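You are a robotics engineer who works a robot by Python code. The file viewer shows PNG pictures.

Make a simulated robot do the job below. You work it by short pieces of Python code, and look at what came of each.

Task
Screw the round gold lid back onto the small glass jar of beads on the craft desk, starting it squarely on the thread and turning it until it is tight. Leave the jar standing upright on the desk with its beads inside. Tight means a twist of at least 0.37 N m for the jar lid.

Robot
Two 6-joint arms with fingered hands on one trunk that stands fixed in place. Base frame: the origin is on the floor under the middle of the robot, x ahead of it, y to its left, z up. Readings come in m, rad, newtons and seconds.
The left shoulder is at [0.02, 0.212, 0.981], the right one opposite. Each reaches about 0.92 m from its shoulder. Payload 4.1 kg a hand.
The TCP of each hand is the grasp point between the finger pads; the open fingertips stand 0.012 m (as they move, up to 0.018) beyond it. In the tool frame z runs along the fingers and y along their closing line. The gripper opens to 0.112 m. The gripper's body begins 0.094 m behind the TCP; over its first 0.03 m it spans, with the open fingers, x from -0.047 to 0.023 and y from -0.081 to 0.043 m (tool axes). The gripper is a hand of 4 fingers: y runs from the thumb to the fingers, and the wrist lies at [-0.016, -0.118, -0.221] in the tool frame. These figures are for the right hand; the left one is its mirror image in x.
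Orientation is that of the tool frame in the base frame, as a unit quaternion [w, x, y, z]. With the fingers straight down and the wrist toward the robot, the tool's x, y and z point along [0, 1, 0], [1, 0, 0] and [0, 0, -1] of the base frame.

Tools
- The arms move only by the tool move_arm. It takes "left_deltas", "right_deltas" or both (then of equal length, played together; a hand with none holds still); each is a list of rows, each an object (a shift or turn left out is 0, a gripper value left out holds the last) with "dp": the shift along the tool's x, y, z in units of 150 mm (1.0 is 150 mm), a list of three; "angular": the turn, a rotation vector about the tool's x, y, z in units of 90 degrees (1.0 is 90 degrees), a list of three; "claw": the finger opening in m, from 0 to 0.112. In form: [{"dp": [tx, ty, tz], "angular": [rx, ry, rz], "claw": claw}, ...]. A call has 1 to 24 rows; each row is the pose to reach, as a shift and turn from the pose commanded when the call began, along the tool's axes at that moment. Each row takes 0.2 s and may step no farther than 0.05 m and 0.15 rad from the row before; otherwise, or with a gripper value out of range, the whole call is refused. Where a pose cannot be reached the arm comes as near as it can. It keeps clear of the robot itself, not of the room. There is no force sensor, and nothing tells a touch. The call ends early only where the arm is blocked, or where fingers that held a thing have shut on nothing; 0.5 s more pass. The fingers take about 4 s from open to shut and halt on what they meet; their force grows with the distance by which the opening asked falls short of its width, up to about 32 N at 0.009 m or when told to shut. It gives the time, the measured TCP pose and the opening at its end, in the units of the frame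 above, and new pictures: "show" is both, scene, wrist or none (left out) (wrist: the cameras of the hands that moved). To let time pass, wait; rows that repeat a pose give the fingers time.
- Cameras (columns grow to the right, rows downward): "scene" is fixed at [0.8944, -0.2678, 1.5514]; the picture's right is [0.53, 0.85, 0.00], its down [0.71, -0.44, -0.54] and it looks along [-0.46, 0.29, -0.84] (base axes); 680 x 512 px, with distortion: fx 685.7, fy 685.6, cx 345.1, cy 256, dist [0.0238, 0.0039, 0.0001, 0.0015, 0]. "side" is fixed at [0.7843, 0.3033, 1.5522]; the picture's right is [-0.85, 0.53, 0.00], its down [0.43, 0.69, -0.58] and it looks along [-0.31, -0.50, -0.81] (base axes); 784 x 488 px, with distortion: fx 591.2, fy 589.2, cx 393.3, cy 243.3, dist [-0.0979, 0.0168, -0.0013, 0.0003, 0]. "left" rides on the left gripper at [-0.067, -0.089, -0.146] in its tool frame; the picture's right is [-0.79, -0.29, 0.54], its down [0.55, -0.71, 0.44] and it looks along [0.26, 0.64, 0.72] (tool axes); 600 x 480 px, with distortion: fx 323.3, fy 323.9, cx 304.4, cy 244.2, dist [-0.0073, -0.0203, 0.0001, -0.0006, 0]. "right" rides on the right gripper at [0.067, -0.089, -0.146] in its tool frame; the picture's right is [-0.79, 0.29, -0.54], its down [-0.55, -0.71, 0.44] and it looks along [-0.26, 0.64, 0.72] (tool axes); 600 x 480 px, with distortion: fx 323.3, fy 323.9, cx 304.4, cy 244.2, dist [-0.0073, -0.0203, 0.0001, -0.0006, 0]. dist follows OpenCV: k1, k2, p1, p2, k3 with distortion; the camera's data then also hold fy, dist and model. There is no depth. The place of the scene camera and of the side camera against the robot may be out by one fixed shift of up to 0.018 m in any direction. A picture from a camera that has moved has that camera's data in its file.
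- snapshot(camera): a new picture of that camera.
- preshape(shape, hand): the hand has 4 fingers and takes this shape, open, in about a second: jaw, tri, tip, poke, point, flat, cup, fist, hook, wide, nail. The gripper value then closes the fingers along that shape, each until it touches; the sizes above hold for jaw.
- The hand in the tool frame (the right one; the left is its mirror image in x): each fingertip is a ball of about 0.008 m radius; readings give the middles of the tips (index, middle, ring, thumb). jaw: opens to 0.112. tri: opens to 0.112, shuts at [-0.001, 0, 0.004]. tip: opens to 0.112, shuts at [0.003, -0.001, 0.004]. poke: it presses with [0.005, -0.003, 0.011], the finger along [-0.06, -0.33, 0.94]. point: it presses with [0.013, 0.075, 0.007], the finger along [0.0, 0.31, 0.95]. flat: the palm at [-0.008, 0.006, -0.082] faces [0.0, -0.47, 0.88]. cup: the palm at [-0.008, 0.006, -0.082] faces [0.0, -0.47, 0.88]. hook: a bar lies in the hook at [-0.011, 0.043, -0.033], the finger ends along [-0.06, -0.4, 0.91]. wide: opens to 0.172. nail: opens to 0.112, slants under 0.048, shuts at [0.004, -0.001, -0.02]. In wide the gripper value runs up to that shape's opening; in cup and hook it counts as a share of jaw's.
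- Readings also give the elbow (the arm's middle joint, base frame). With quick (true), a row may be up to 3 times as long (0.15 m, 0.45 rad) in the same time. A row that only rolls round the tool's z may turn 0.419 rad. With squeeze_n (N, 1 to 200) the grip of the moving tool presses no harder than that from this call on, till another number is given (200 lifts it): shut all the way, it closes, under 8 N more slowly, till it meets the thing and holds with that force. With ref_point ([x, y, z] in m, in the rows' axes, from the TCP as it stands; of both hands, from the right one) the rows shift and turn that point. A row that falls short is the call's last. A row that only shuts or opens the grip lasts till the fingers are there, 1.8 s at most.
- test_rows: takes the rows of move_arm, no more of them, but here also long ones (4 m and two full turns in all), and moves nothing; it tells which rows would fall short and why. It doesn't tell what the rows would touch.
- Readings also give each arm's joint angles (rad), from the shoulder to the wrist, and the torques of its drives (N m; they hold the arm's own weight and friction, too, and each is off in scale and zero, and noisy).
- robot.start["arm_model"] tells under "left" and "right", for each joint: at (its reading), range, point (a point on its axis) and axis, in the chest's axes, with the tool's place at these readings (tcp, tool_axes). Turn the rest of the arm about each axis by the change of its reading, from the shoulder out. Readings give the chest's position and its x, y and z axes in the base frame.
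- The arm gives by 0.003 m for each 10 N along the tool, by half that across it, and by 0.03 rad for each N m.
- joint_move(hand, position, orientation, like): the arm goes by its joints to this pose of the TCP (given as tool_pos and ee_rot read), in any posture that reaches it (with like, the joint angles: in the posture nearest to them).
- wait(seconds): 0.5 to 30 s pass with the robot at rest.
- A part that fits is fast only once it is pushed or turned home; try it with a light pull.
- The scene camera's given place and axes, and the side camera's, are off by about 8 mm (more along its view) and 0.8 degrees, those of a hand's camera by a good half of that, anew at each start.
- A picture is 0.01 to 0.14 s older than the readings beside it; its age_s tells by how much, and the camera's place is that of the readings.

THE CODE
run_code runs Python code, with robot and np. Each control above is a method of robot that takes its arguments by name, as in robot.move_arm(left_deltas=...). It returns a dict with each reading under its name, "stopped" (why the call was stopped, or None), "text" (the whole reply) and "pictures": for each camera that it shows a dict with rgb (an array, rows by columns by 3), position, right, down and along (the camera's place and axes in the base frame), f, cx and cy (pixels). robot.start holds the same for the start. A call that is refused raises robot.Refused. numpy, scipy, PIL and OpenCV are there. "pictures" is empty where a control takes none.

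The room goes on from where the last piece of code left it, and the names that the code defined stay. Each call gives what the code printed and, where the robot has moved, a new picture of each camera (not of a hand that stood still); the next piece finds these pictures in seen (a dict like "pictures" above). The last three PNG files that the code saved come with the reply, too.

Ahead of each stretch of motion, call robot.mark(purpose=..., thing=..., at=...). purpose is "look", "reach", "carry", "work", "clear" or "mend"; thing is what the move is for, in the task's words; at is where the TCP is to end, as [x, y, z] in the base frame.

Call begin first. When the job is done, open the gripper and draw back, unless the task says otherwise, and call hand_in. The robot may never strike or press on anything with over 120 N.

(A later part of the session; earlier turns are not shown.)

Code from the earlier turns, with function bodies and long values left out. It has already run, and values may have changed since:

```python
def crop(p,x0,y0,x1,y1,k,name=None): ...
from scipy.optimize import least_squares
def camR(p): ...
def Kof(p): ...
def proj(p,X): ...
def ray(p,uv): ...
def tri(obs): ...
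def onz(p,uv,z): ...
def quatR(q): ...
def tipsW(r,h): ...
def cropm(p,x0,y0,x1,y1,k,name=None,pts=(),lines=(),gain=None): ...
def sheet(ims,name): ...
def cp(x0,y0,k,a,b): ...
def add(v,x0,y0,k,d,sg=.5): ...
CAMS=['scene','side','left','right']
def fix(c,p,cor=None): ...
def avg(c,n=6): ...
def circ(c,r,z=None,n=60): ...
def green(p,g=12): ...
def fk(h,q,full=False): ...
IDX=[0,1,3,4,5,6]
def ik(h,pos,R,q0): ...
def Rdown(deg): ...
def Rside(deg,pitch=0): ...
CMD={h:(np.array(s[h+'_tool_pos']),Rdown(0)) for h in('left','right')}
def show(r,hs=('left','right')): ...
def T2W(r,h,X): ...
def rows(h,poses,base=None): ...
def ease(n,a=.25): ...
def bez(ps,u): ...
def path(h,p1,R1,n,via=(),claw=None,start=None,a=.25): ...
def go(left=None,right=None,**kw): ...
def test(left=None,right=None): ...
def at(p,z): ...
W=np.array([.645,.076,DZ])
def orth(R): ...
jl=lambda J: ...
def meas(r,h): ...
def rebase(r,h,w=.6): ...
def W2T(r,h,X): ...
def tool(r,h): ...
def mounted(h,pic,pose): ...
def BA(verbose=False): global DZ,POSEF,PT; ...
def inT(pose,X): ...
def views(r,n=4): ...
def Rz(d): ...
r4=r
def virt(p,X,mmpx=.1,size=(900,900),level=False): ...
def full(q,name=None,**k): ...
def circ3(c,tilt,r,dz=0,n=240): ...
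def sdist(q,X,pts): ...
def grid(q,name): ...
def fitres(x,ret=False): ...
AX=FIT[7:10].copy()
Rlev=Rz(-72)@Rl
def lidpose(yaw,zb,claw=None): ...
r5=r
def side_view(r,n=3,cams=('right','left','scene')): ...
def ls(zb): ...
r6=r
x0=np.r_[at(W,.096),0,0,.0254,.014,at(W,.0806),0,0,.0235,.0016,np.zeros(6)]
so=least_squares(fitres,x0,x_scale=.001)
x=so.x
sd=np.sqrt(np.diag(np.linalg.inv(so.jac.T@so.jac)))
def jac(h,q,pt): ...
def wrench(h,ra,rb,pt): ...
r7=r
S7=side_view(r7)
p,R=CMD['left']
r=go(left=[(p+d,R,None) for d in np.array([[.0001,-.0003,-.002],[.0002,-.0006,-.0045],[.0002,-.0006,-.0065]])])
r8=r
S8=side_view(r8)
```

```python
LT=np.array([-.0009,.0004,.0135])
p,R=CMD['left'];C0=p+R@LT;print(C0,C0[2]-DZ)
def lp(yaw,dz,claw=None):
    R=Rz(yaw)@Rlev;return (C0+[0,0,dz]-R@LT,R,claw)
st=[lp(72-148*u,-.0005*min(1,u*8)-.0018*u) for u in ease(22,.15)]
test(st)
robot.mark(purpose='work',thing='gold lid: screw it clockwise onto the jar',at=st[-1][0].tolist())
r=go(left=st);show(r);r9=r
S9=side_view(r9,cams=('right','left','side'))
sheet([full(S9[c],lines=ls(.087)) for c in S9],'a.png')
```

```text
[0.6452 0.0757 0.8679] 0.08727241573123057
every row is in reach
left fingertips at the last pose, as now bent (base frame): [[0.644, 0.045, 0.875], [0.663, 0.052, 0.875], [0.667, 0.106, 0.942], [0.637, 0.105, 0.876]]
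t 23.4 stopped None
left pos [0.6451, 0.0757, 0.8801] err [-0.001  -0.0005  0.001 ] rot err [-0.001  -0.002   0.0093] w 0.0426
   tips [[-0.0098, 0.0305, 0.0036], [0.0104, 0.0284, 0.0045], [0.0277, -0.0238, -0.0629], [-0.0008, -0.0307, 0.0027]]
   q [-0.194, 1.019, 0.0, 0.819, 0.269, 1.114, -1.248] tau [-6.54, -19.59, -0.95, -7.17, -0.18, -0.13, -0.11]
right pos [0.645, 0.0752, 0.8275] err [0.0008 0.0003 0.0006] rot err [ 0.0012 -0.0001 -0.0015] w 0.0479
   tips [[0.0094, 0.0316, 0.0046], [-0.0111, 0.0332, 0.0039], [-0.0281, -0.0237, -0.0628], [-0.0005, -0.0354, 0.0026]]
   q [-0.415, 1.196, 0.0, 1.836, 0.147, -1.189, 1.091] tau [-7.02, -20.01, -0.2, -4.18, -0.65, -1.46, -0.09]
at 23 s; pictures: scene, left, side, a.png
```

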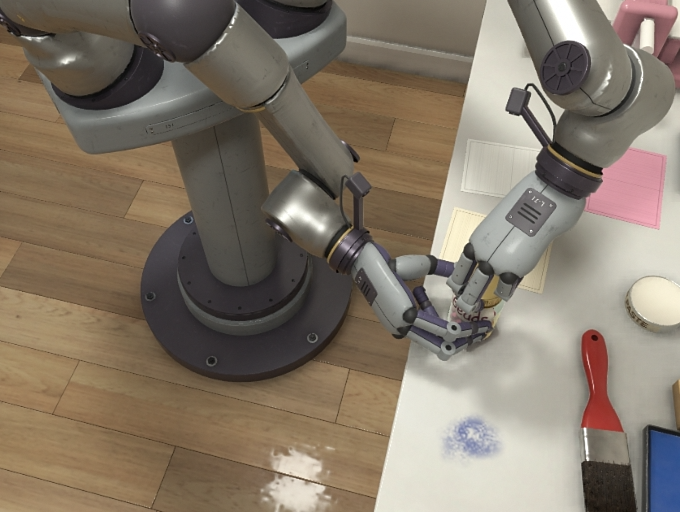

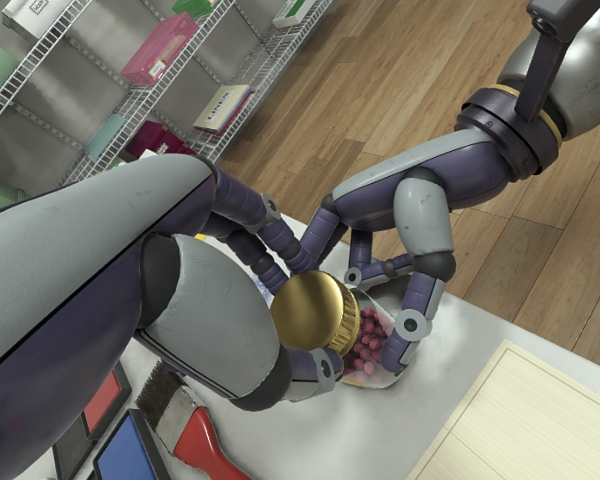

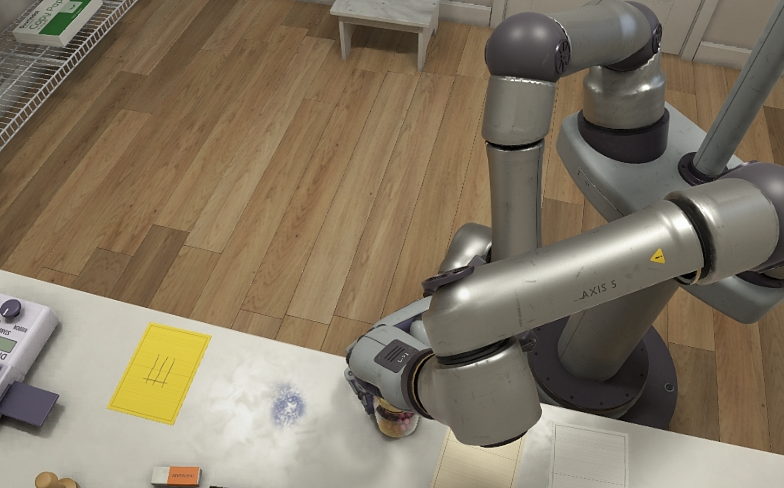

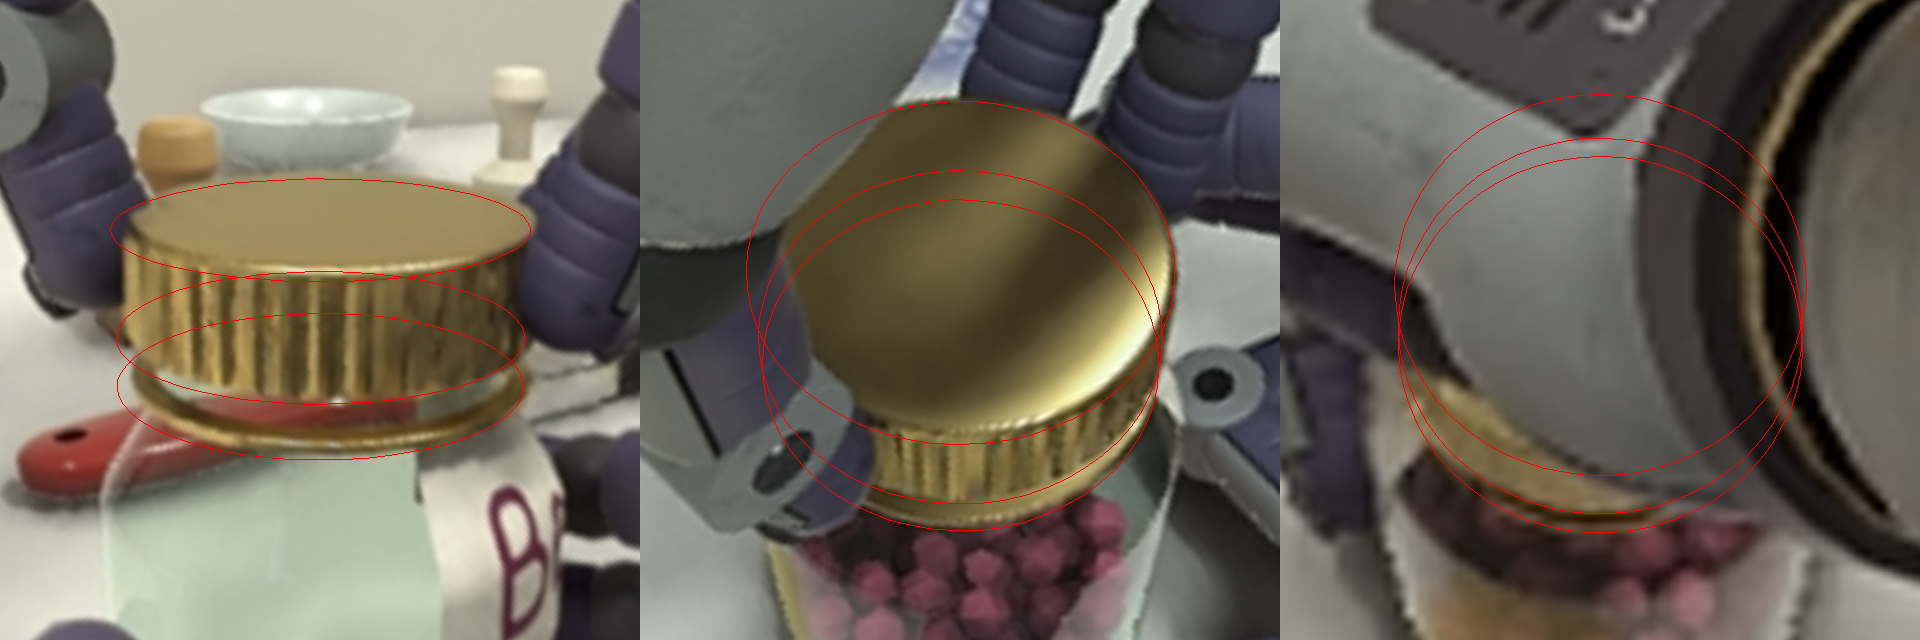

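```python
DZ1=-.0023
robot.mark(purpose='reach',thing='gold lid: new grip for the next turn',at=lp(70,DZ1)[0].tolist())
bk=[lp(-76,DZ1,.066)]+[lp(-76+146*u,DZ1,.066) for u in ease(20,.12)]
r=go(left=bk);show(r);r10=r
S10=side_view(r10)
sheet([full(S10[c],lines=ls(.0855)) for c in S10],'a.png')
```

```text
t 29.0 stopped None
left pos [0.6419, 0.0754, 0.879] err [-0.0023 -0.0003 -0.0001] rot err [ 0.0005 -0.0015  0.0062] w 0.0658
   tips [[-0.0099, 0.0397, 0.0043], [0.0117, 0.0399, 0.0036], [0.0266, -0.0222, -0.0453], [0.0006, -0.0421, 0.0028]]
   q [-0.501, 1.11, 0.0, 1.124, -0.958, 1.388, 2.119] tau [-7.01, -21.17, -0.89, -7.09, -1.47, 0.68, -0.03]
right pos [0.6447, 0.0752, 0.8275] err [0.0005 0.0003 0.0006] rot err [ 0.0012 -0.0001 -0.0015] w 0.0479
   tips [[0.0094, 0.0316, 0.0046], [-0.0111, 0.0332, 0.0039], [-0.0281, -0.0237, -0.0628], [-0.0005, -0.0354, 0.0026]]
   q [-0.415, 1.194, 0.0, 1.838, 0.143, -1.189, 1.091] tau [-6.43, -20.27, -0.15, -4.12, -0.61, -1.5, -0.04]
at 29 s; pictures: scene, left, side, a.png
```

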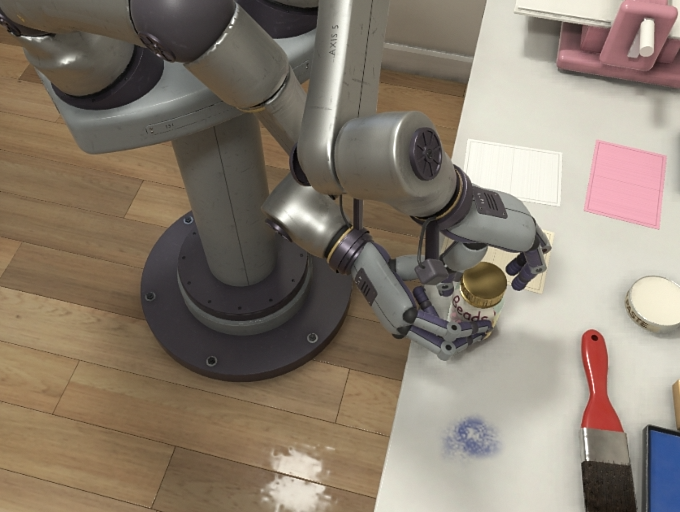

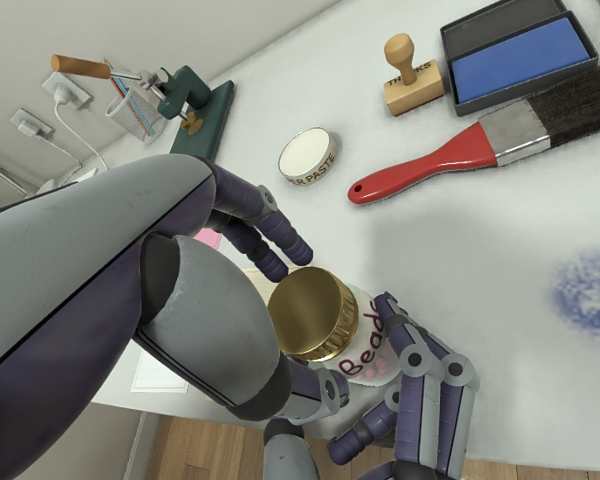

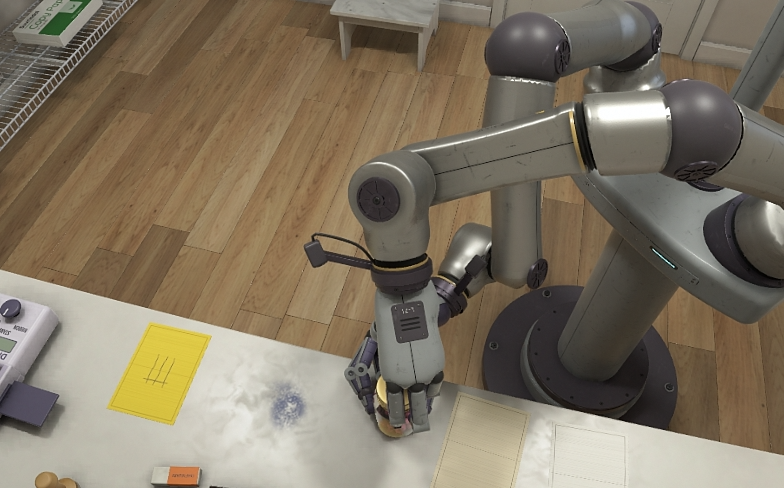

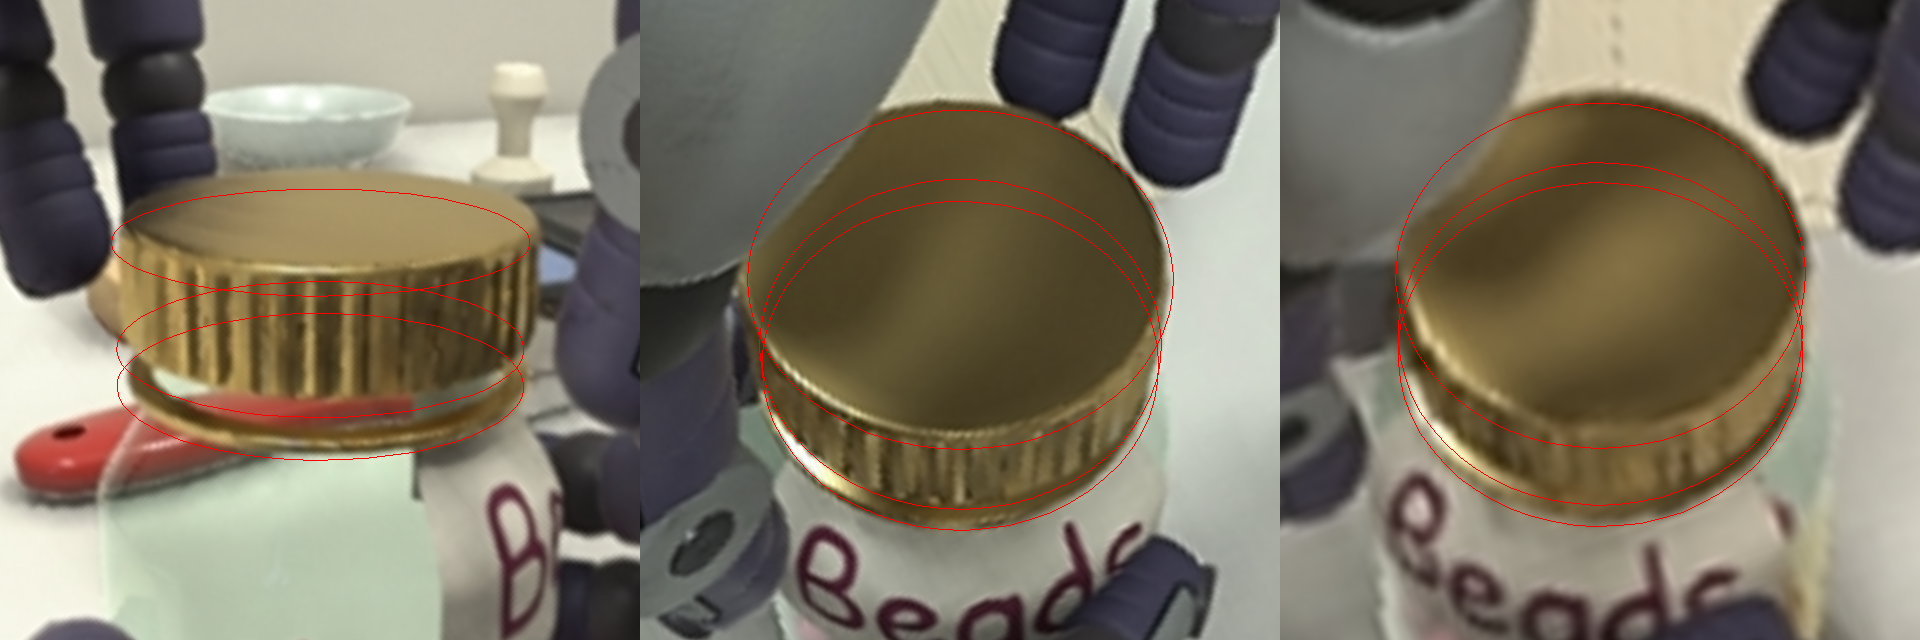

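```python
def sh(P_,d): return (P_[0]+np.array(d),P_[1],P_[2])
st=[sh(lp(70,DZ1,0.),[0,0,0])]+[lp(70-146*u,DZ1-.0018*u,0.) for u in ease(22,.15)]
robot.mark(purpose='work',thing='gold lid: screw it clockwise onto the jar',at=st[-1][0].tolist())
r=go(left=st);show(r);r11=r;DZ1-=.0018
S11=side_view(r11,cams=('right','left'))
sheet([full(S11[c]) for c in S11]+[full(S9['left'])],'a.png');print(wrench('left',r9,r11,C0),wrench('right',r9,r11,C0))
```

```text
t 35.2 stopped None
left pos [0.6472, 0.0761, 0.8796] err [ 0.0011 -0.0001  0.0023] rot err [ 0.002  -0.0097  0.0132] w 0.0402
   tips [[-0.0088, 0.029, 0.0041], [0.0108, 0.0233, 0.003], [0.0281, -0.024, -0.0628], [0.002, -0.0277, 0.0038]]
   q [-0.194, 1.023, 0.0, 0.822, 0.265, 1.1, -1.246] tau [-9.39, -19.26, -0.9, -5.36, 1.0, 2.02, -0.02]
right pos [0.643, 0.0739, 0.8288] err [-0.0012 -0.001   0.0019] rot err [ 0.0014 -0.0088 -0.0142] w 0.046
   tips [[0.0094, 0.0304, 0.0043], [-0.0107, 0.0313, 0.0028], [-0.0281, -0.0237, -0.0628], [-0.0009, -0.0369, 0.0025]]
   q [-0.419, 1.194, 0.0, 1.845, 0.157, -1.204, 1.086] tau [-6.56, -17.84, -0.19, -4.07, -0.97, -0.11, -0.19]
[-6.3121 -2.1926  2.582  -0.1356  0.3777 -0.6097] [ 5.648   1.8199 -3.8101  0.0338  0.2855  0.7363]
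at 35 s; pictures: scene, left, side, a.png
```

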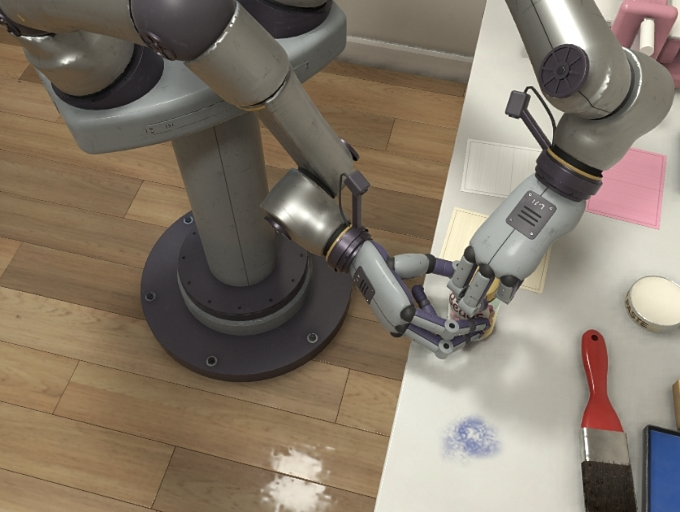

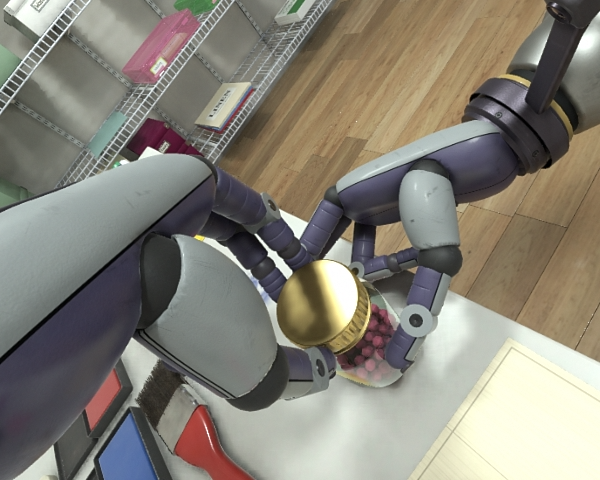

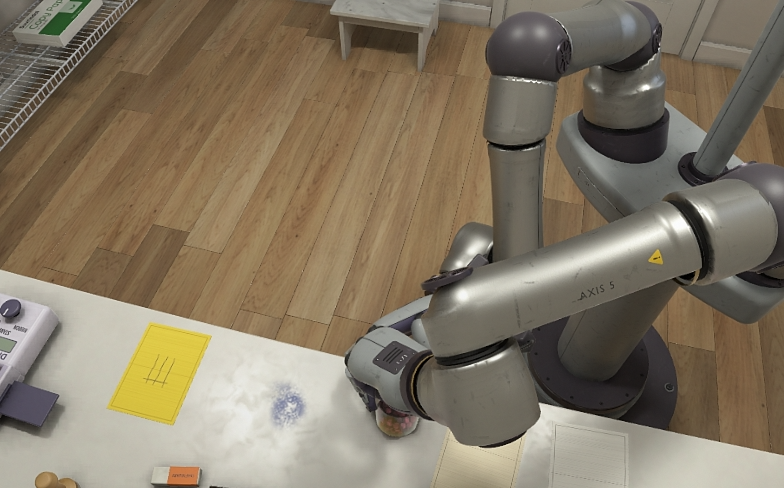

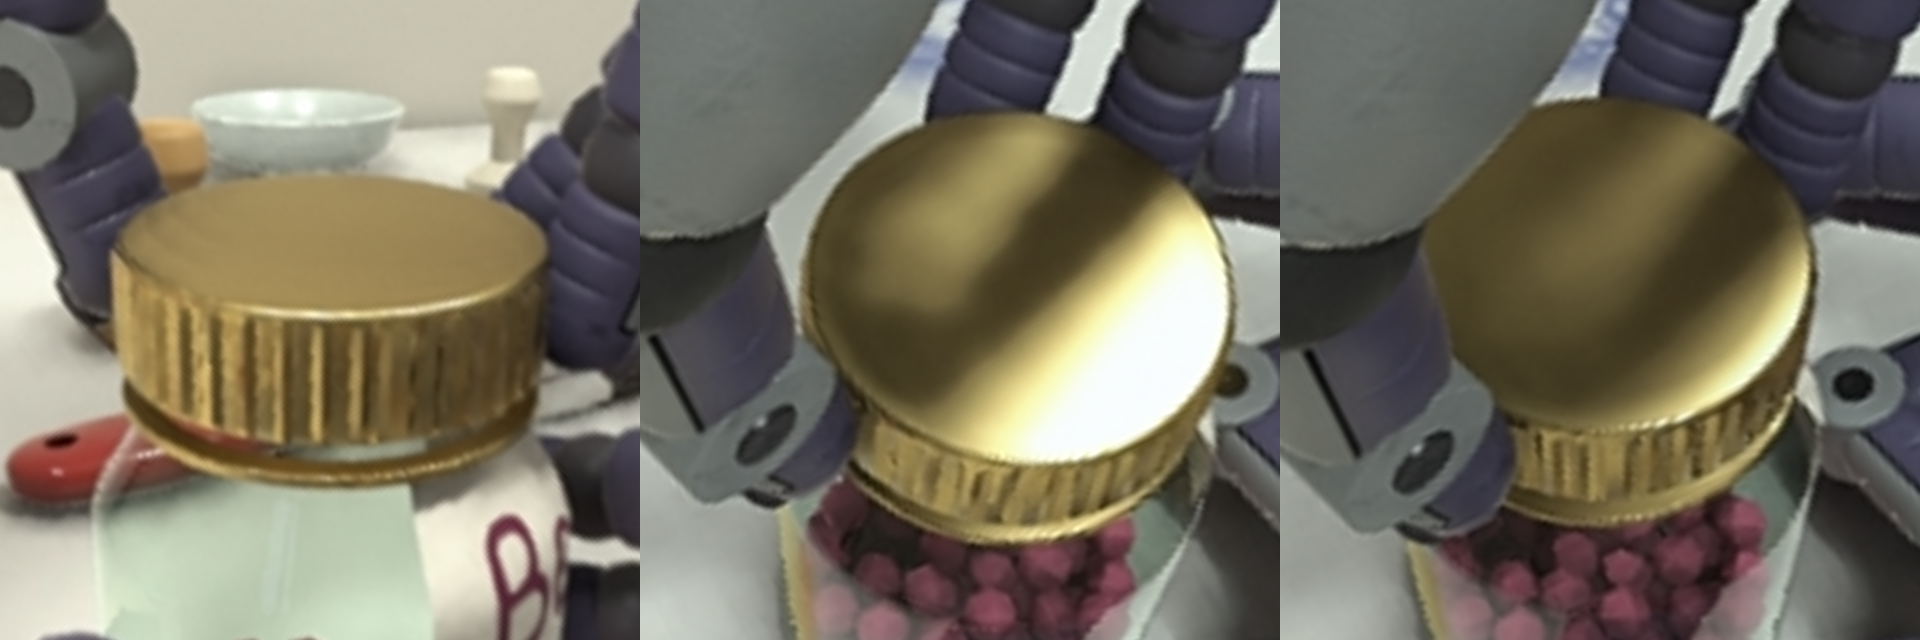

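```python
E11,F11=views(r11,5)
VV={c:virt(F11[c],at(W,.085)) for c in CAMS}
grid(VV['right'],'a.png');grid(VV['left'],'b.png')
J1=at(AX,.0806)
sheet([full(virt(F11[c],at(W,.05),.2,(640,760)),lines=jl(J1)) for c in('scene','left','side')],'c.png')
```

```text
at 35 s; pictures: a.png, b.png, c.png
```

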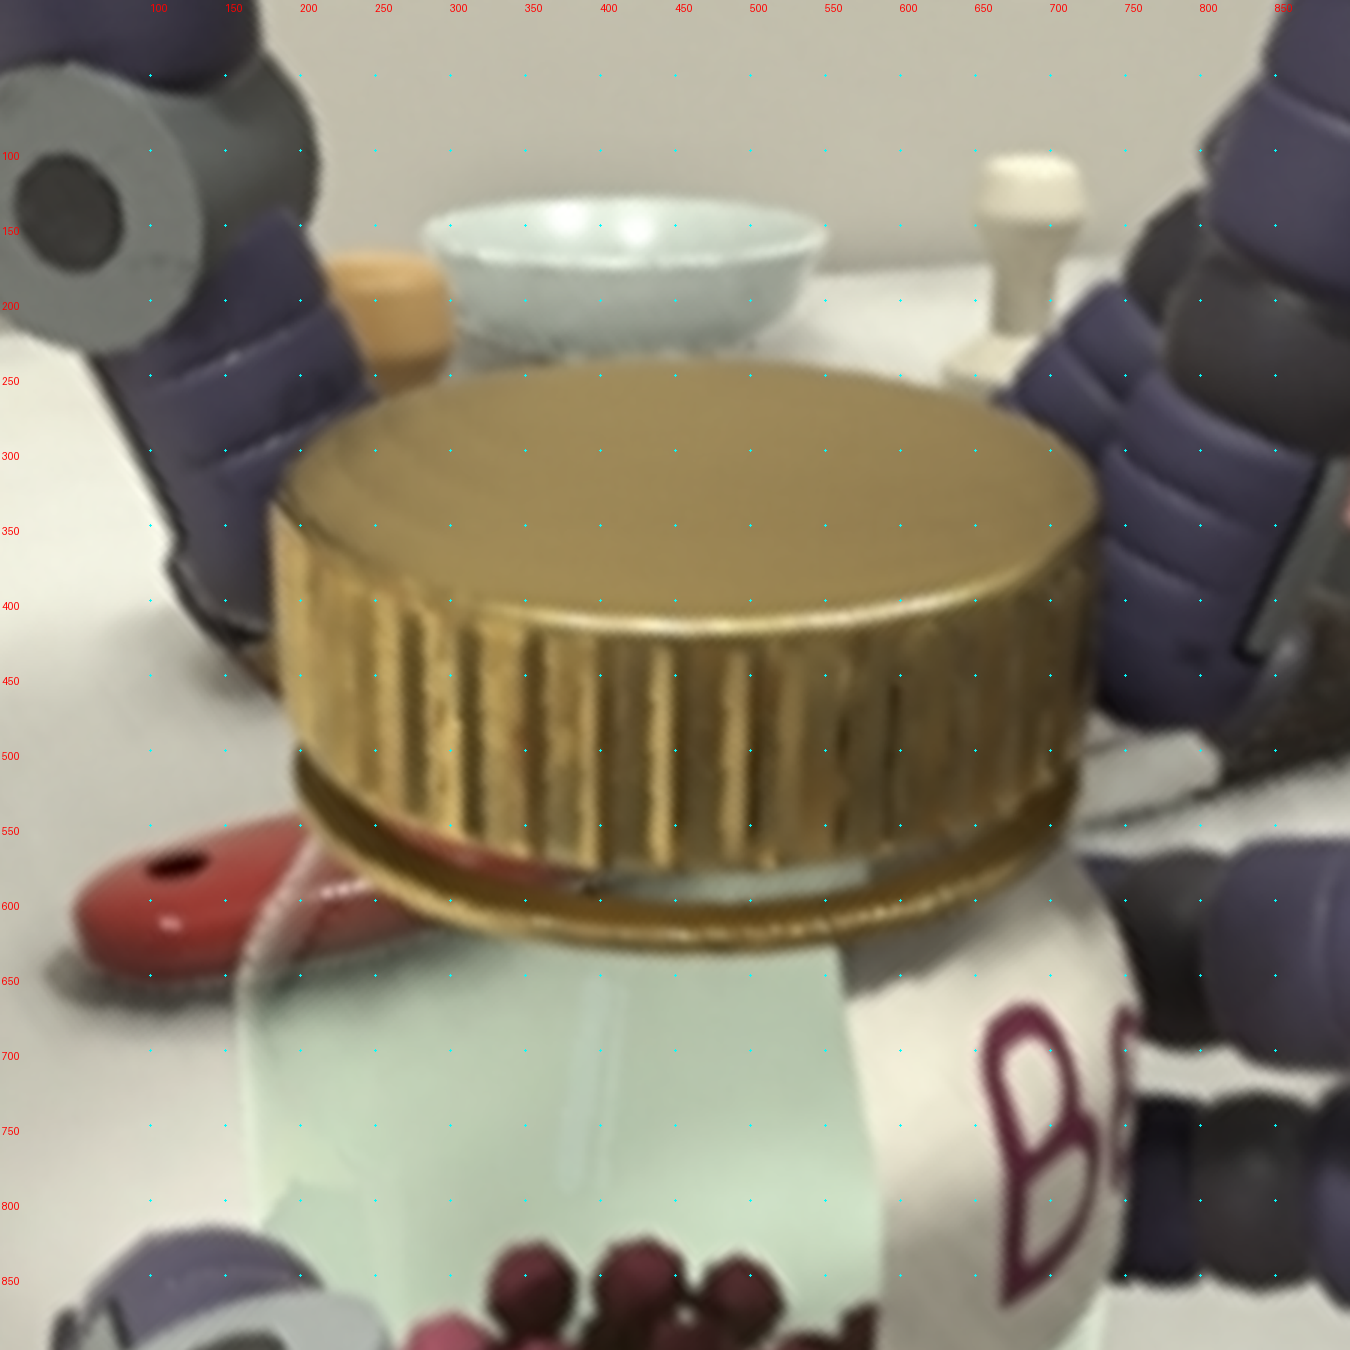

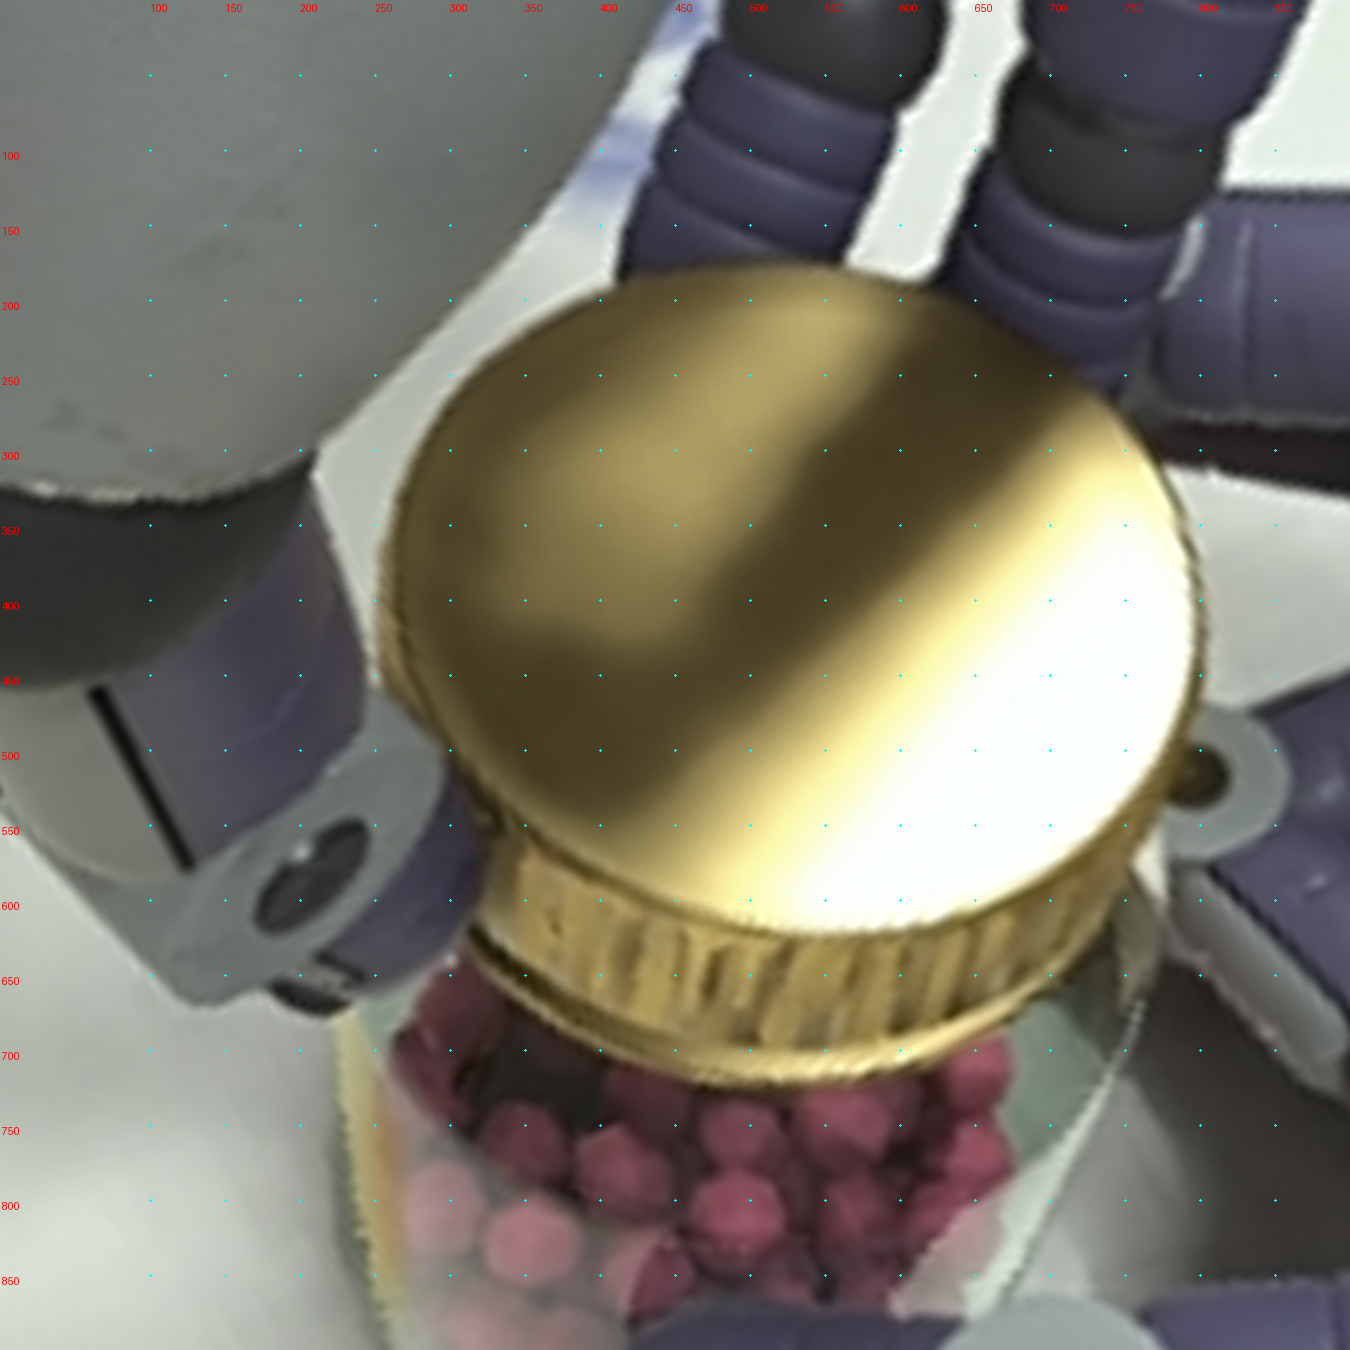

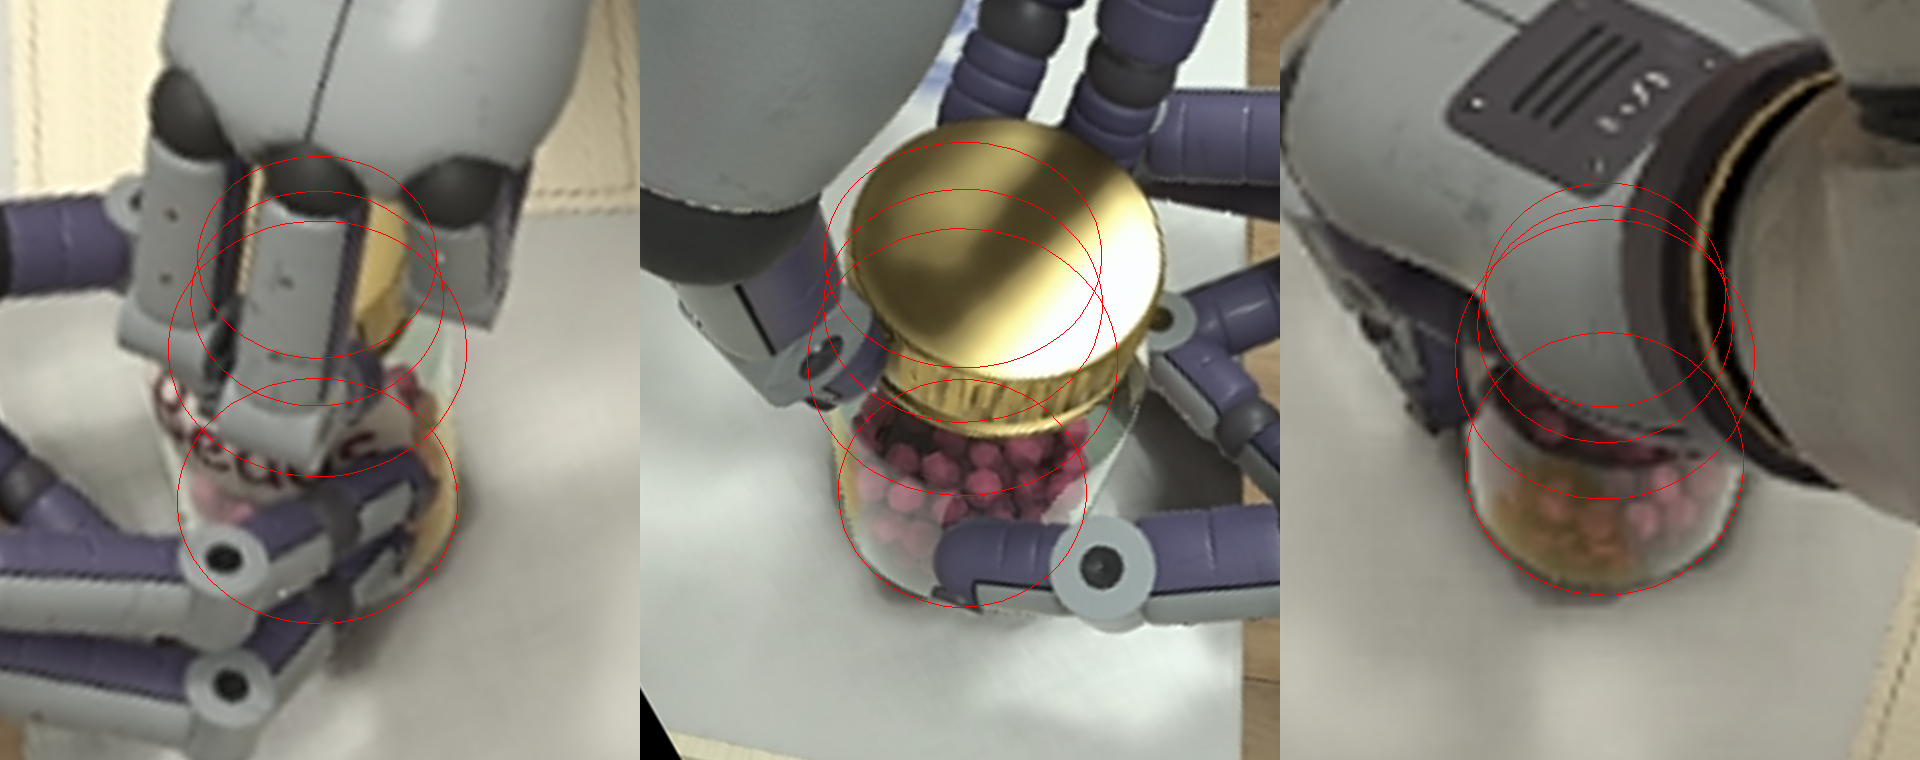

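```python
ax=np.array([-.08,-.035,1]);ax/=np.linalg.norm(ax);pt=C0+[-.007,-.003,.003]
rng=np.random.default_rng(0)
for h,refs in(('left',[r9]),('right',[r4,r7,r9,r10])):
    Jm=jac(h,r11[h+'_joint angles'],pt);g=np.r_[0,0,0,ax]@np.linalg.inv(Jm);print(h,'sens',g)
    for ra in refs:
        d=(np.array(r11[h+'_joint torques'])-np.array(ra[h+'_joint torques']))[IDX]
        mc=(d*(1+.07*rng.standard_normal((4000,6)))+rng.standard_normal((4000,6))*[.25,.4,.25,.1,.1,.04])@g
        print('  ',d,'twist',g@d,'+-',mc.std(),wrench(h,ra,r11,pt))
```

```text
left sens [-0.0167 -0.5552  1.2584 -0.0388 -1.2846  0.6597]
   [-2.85  0.33  1.81  1.18  2.15  0.09] twist -0.6062598589304903 +- 0.4837688062700213 [-6.3121 -2.1926  2.582  -0.1345  0.3785 -0.6061]
right sens [ 0.5235 -0.191   0.2417 -1.5195  0.2924  0.1711]
   [-0.09  2.9   0.19 -0.32  1.47 -0.15] twist 0.33532087050133713 +- 0.23783946971886172 [ 5.5872  3.6805 -4.9021  0.1008  0.1617  0.3503]
   [-0.04  2.88  0.33 -0.39  1.49 -0.15] twist 0.5113654346775369 +- 0.23482067883880547 [ 5.2331  3.136  -4.7844  0.1002  0.1809  0.5277]
   [ 0.46  2.17  0.11 -0.32  1.35 -0.1 ] twist 0.7168249878973294 +- 0.23108420273547453 [ 5.648   1.8199 -3.8101  0.0278  0.2952  0.7321]
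   [-0.13  2.43  0.05 -0.36  1.39 -0.15] twist 0.4077009150046435 +- 0.22995424688872296 [ 5.6075  3.386  -4.0235  0.0214  0.2676  0.4203]
at 35 s; pictures: none, as the robot has not moved
```

```python
q=np.array(r10['left_joint angles'])
for y in(60,45,30,15,0):
    q,e=ik('left',*lp(y,DZ1)[:2],q);g=np.r_[0,0,0,0,0,1]@np.linalg.inv(jac('left',q,C0));print(y,g,np.linalg.norm(g*[.25,.4,.25,.1,.1,.04]))
robot.mark(purpose='reach',thing='gold lid: firmer grip to tighten it',at=lp(40,DZ1)[0].tolist())
bk=[lp(-76,DZ1,.08)]+[lp(-76+116*u,DZ1+.001*u,.08) for u in ease(17,.15)];DZ1+=.001
r=go(left=bk);show(r);r12=r
S12=side_view(r12)
sheet([full(S12[c],lines=ls(.0845)) for c in S12],'a.png');print(wrench('right',r12,r11,pt))
```

```text
60 [-0.0725  0.4087 -0.8723  0.4696  0.8134  0.3124] 0.28912277041475554
45 [-0.1381  0.3271 -0.6431  0.5207  0.7619  0.3687] 0.22999226573038642
30 [-0.1968  0.2559 -0.4397  0.5128  0.739   0.454 ] 0.1827624657746092
15 [-0.2295  0.1801 -0.239   0.382   0.7334  0.6213] 0.13965970571354555
0 [-0.2036  0.0952 -0.0405 -0.053   0.7107  1.026 ] 0.10444286967424259
t 40.2 stopped None
left pos [0.644, 0.0745, 0.8786] err [-0.0003 -0.0017  0.0003] rot err [-0.004  -0.0034  0.007 ] w 0.0796
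   tips [[-0.0099, 0.048, 0.005], [0.0109, 0.0476, 0.0044], [0.0267, -0.0218, -0.0463], [0.0005, -0.0491, 0.0031]]
   q [-0.449, 0.909, 0.0, 1.538, -1.211, 0.967, 1.944] tau [-6.27, -18.6, -0.86, -7.46, -1.07, 0.55, -0.05]
right pos [0.644, 0.0754, 0.8268] err [-0.0002  0.0005 -0.0001] rot err [ 0.0025  0.0007 -0.0004] w 0.0459
   tips [[0.0093, 0.0314, 0.0044], [-0.0108, 0.0318, 0.0039], [-0.0281, -0.0237, -0.0628], [0.0003, -0.0355, 0.0028]]
   q [-0.415, 1.194, 0.0, 1.838, 0.145, -1.187, 1.089] tau [-6.53, -19.91, -0.17, -3.84, -0.57, -1.3, -0.08]
[ 5.9361  3.0868 -3.8309  0.0931  0.126   0.4839]
at 40 s; pictures: scene, left, side, a.png
```

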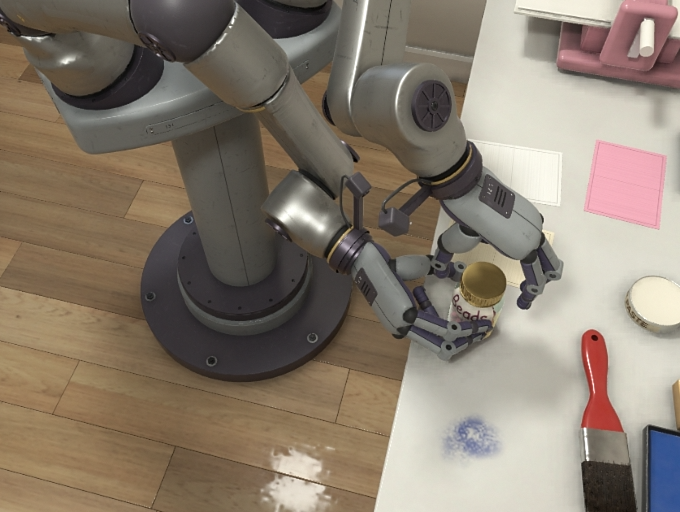

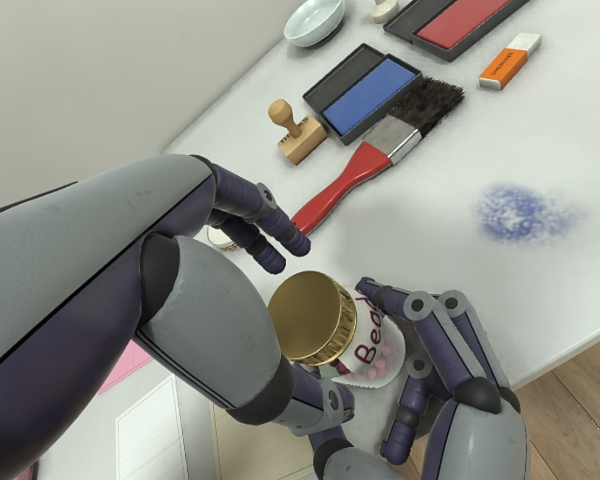

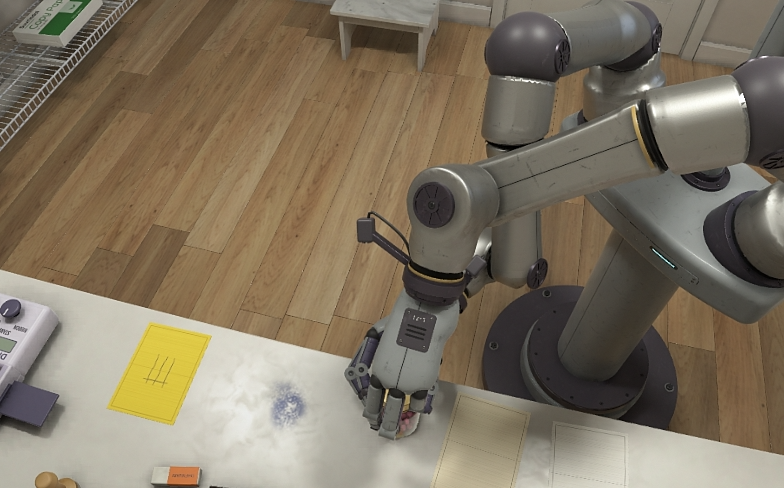

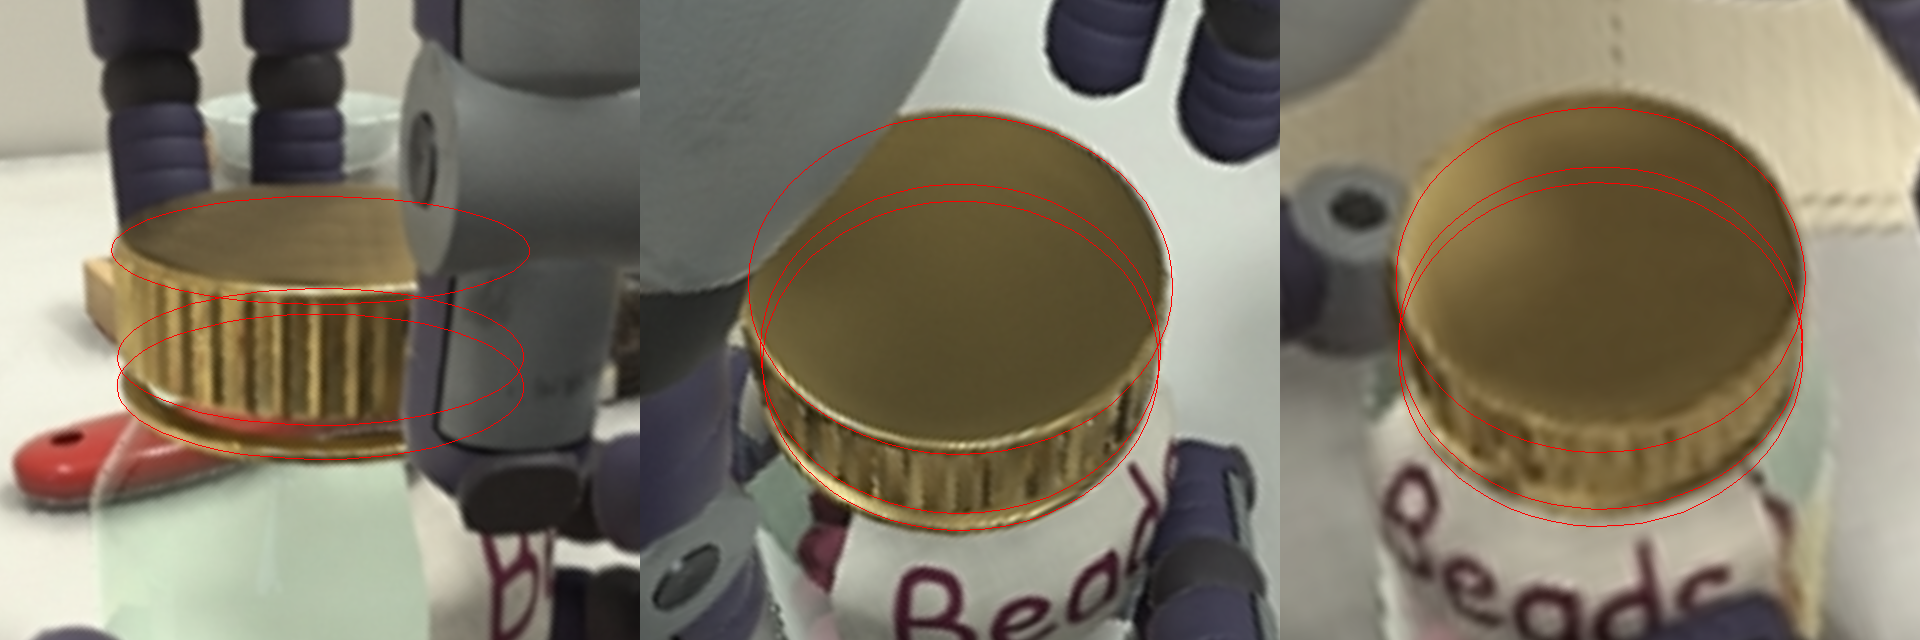

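```python
C0=C0+[-.0003,.0013,0]
robot.mark(purpose='work',thing='gold lid: turn it tight',at=lp(26,DZ1)[0].tolist())
r=go(left=[lp(40,DZ1,.066),lp(40,DZ1,0.)],squeeze_n=27);show(r);r13=r
S13=side_view(r13)
r=go(left=[lp(40-13*u,DZ1,0.) for u in ease(6,.3)]);show(r);r14=r
S14=side_view(r14)
sheet([full(S13[c]) for c in S13],'a.png');sheet([full(S14[c]) for c in S14],'b.png')
for h in('left','right'):
    for ra in(r12,r13):print(h,wrench(h,ra,r14,C0))
```

```text
t 42.5 stopped None
left pos [0.6424, 0.0774, 0.878] err [-0.0016 -0.0001 -0.0003] rot err [-0.0014 -0.0024  0.0043] w 0.0391
   tips [[-0.0091, 0.0277, 0.0049], [0.0106, 0.0267, 0.0046], [0.0275, -0.0243, -0.0552], [-0.0003, -0.0309, 0.0027]]
   q [-0.447, 0.906, 0.0, 1.546, -1.22, 0.963, 1.948] tau [-6.26, -19.04, -0.88, -6.89, -0.94, 0.34, -0.02]
right pos [0.6439, 0.0755, 0.8267] err [-0.0003  0.0006 -0.0002] rot err [ 0.0025  0.0007 -0.0004] w 0.0459
   tips [[0.0093, 0.0314, 0.0044], [-0.0108, 0.0318, 0.0039], [-0.0281, -0.0237, -0.0628], [0.0003, -0.0355, 0.0028]]
   q [-0.415, 1.194, 0.0, 1.838, 0.143, -1.187, 1.091] tau [-6.48, -20.15, -0.21, -3.79, -0.58, -1.35, -0.08]
t 44.1 stopped None
left pos [0.6432, 0.0785, 0.8786] err [-0.001   0.0008  0.0003] rot err [0.0076 0.0007 0.0163] w 0.0376
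   tips [[-0.0091, 0.0277, 0.0049], [0.0112, 0.0259, 0.003], [0.0273, -0.024, -0.0636], [-0.0062, -0.0305, 0.0028]]
   q [-0.408, 0.85, 0.0, 1.642, -1.325, 0.813, 1.845] tau [-6.95, -17.21, -0.94, -7.46, -1.2, -0.2, -0.3]
right pos [0.6445, 0.075, 0.8277] err [0.0003 0.0001 0.0008] rot err [ 0.0009  0.0006 -0.0162] w 0.0459
   tips [[0.0093, 0.0314, 0.0044], [-0.0108, 0.0318, 0.0039], [-0.0281, -0.0237, -0.0628], [0.0015, -0.036, 0.0031]]
   q [-0.421, 1.196, 0.0, 1.834, 0.164, -1.19, 1.086] tau [-9.0, -19.46, -0.18, -3.96, -1.36, -1.32, -0.19]
left [ 3.1399 -2.1193 -1.4374  0.0521  0.6418 -0.2572]
left [ 6.9012 -3.7935 -1.2229  0.6412  1.4953  0.1616]
right [-1.0894  4.0146 -0.058   0.1724 -0.2871 -0.2402]
right [-0.6813  4.5475 -0.5685  0.218  -0.3478 -0.3247]
at 44 s; pictures: scene, left, side, a.png, b.png
```

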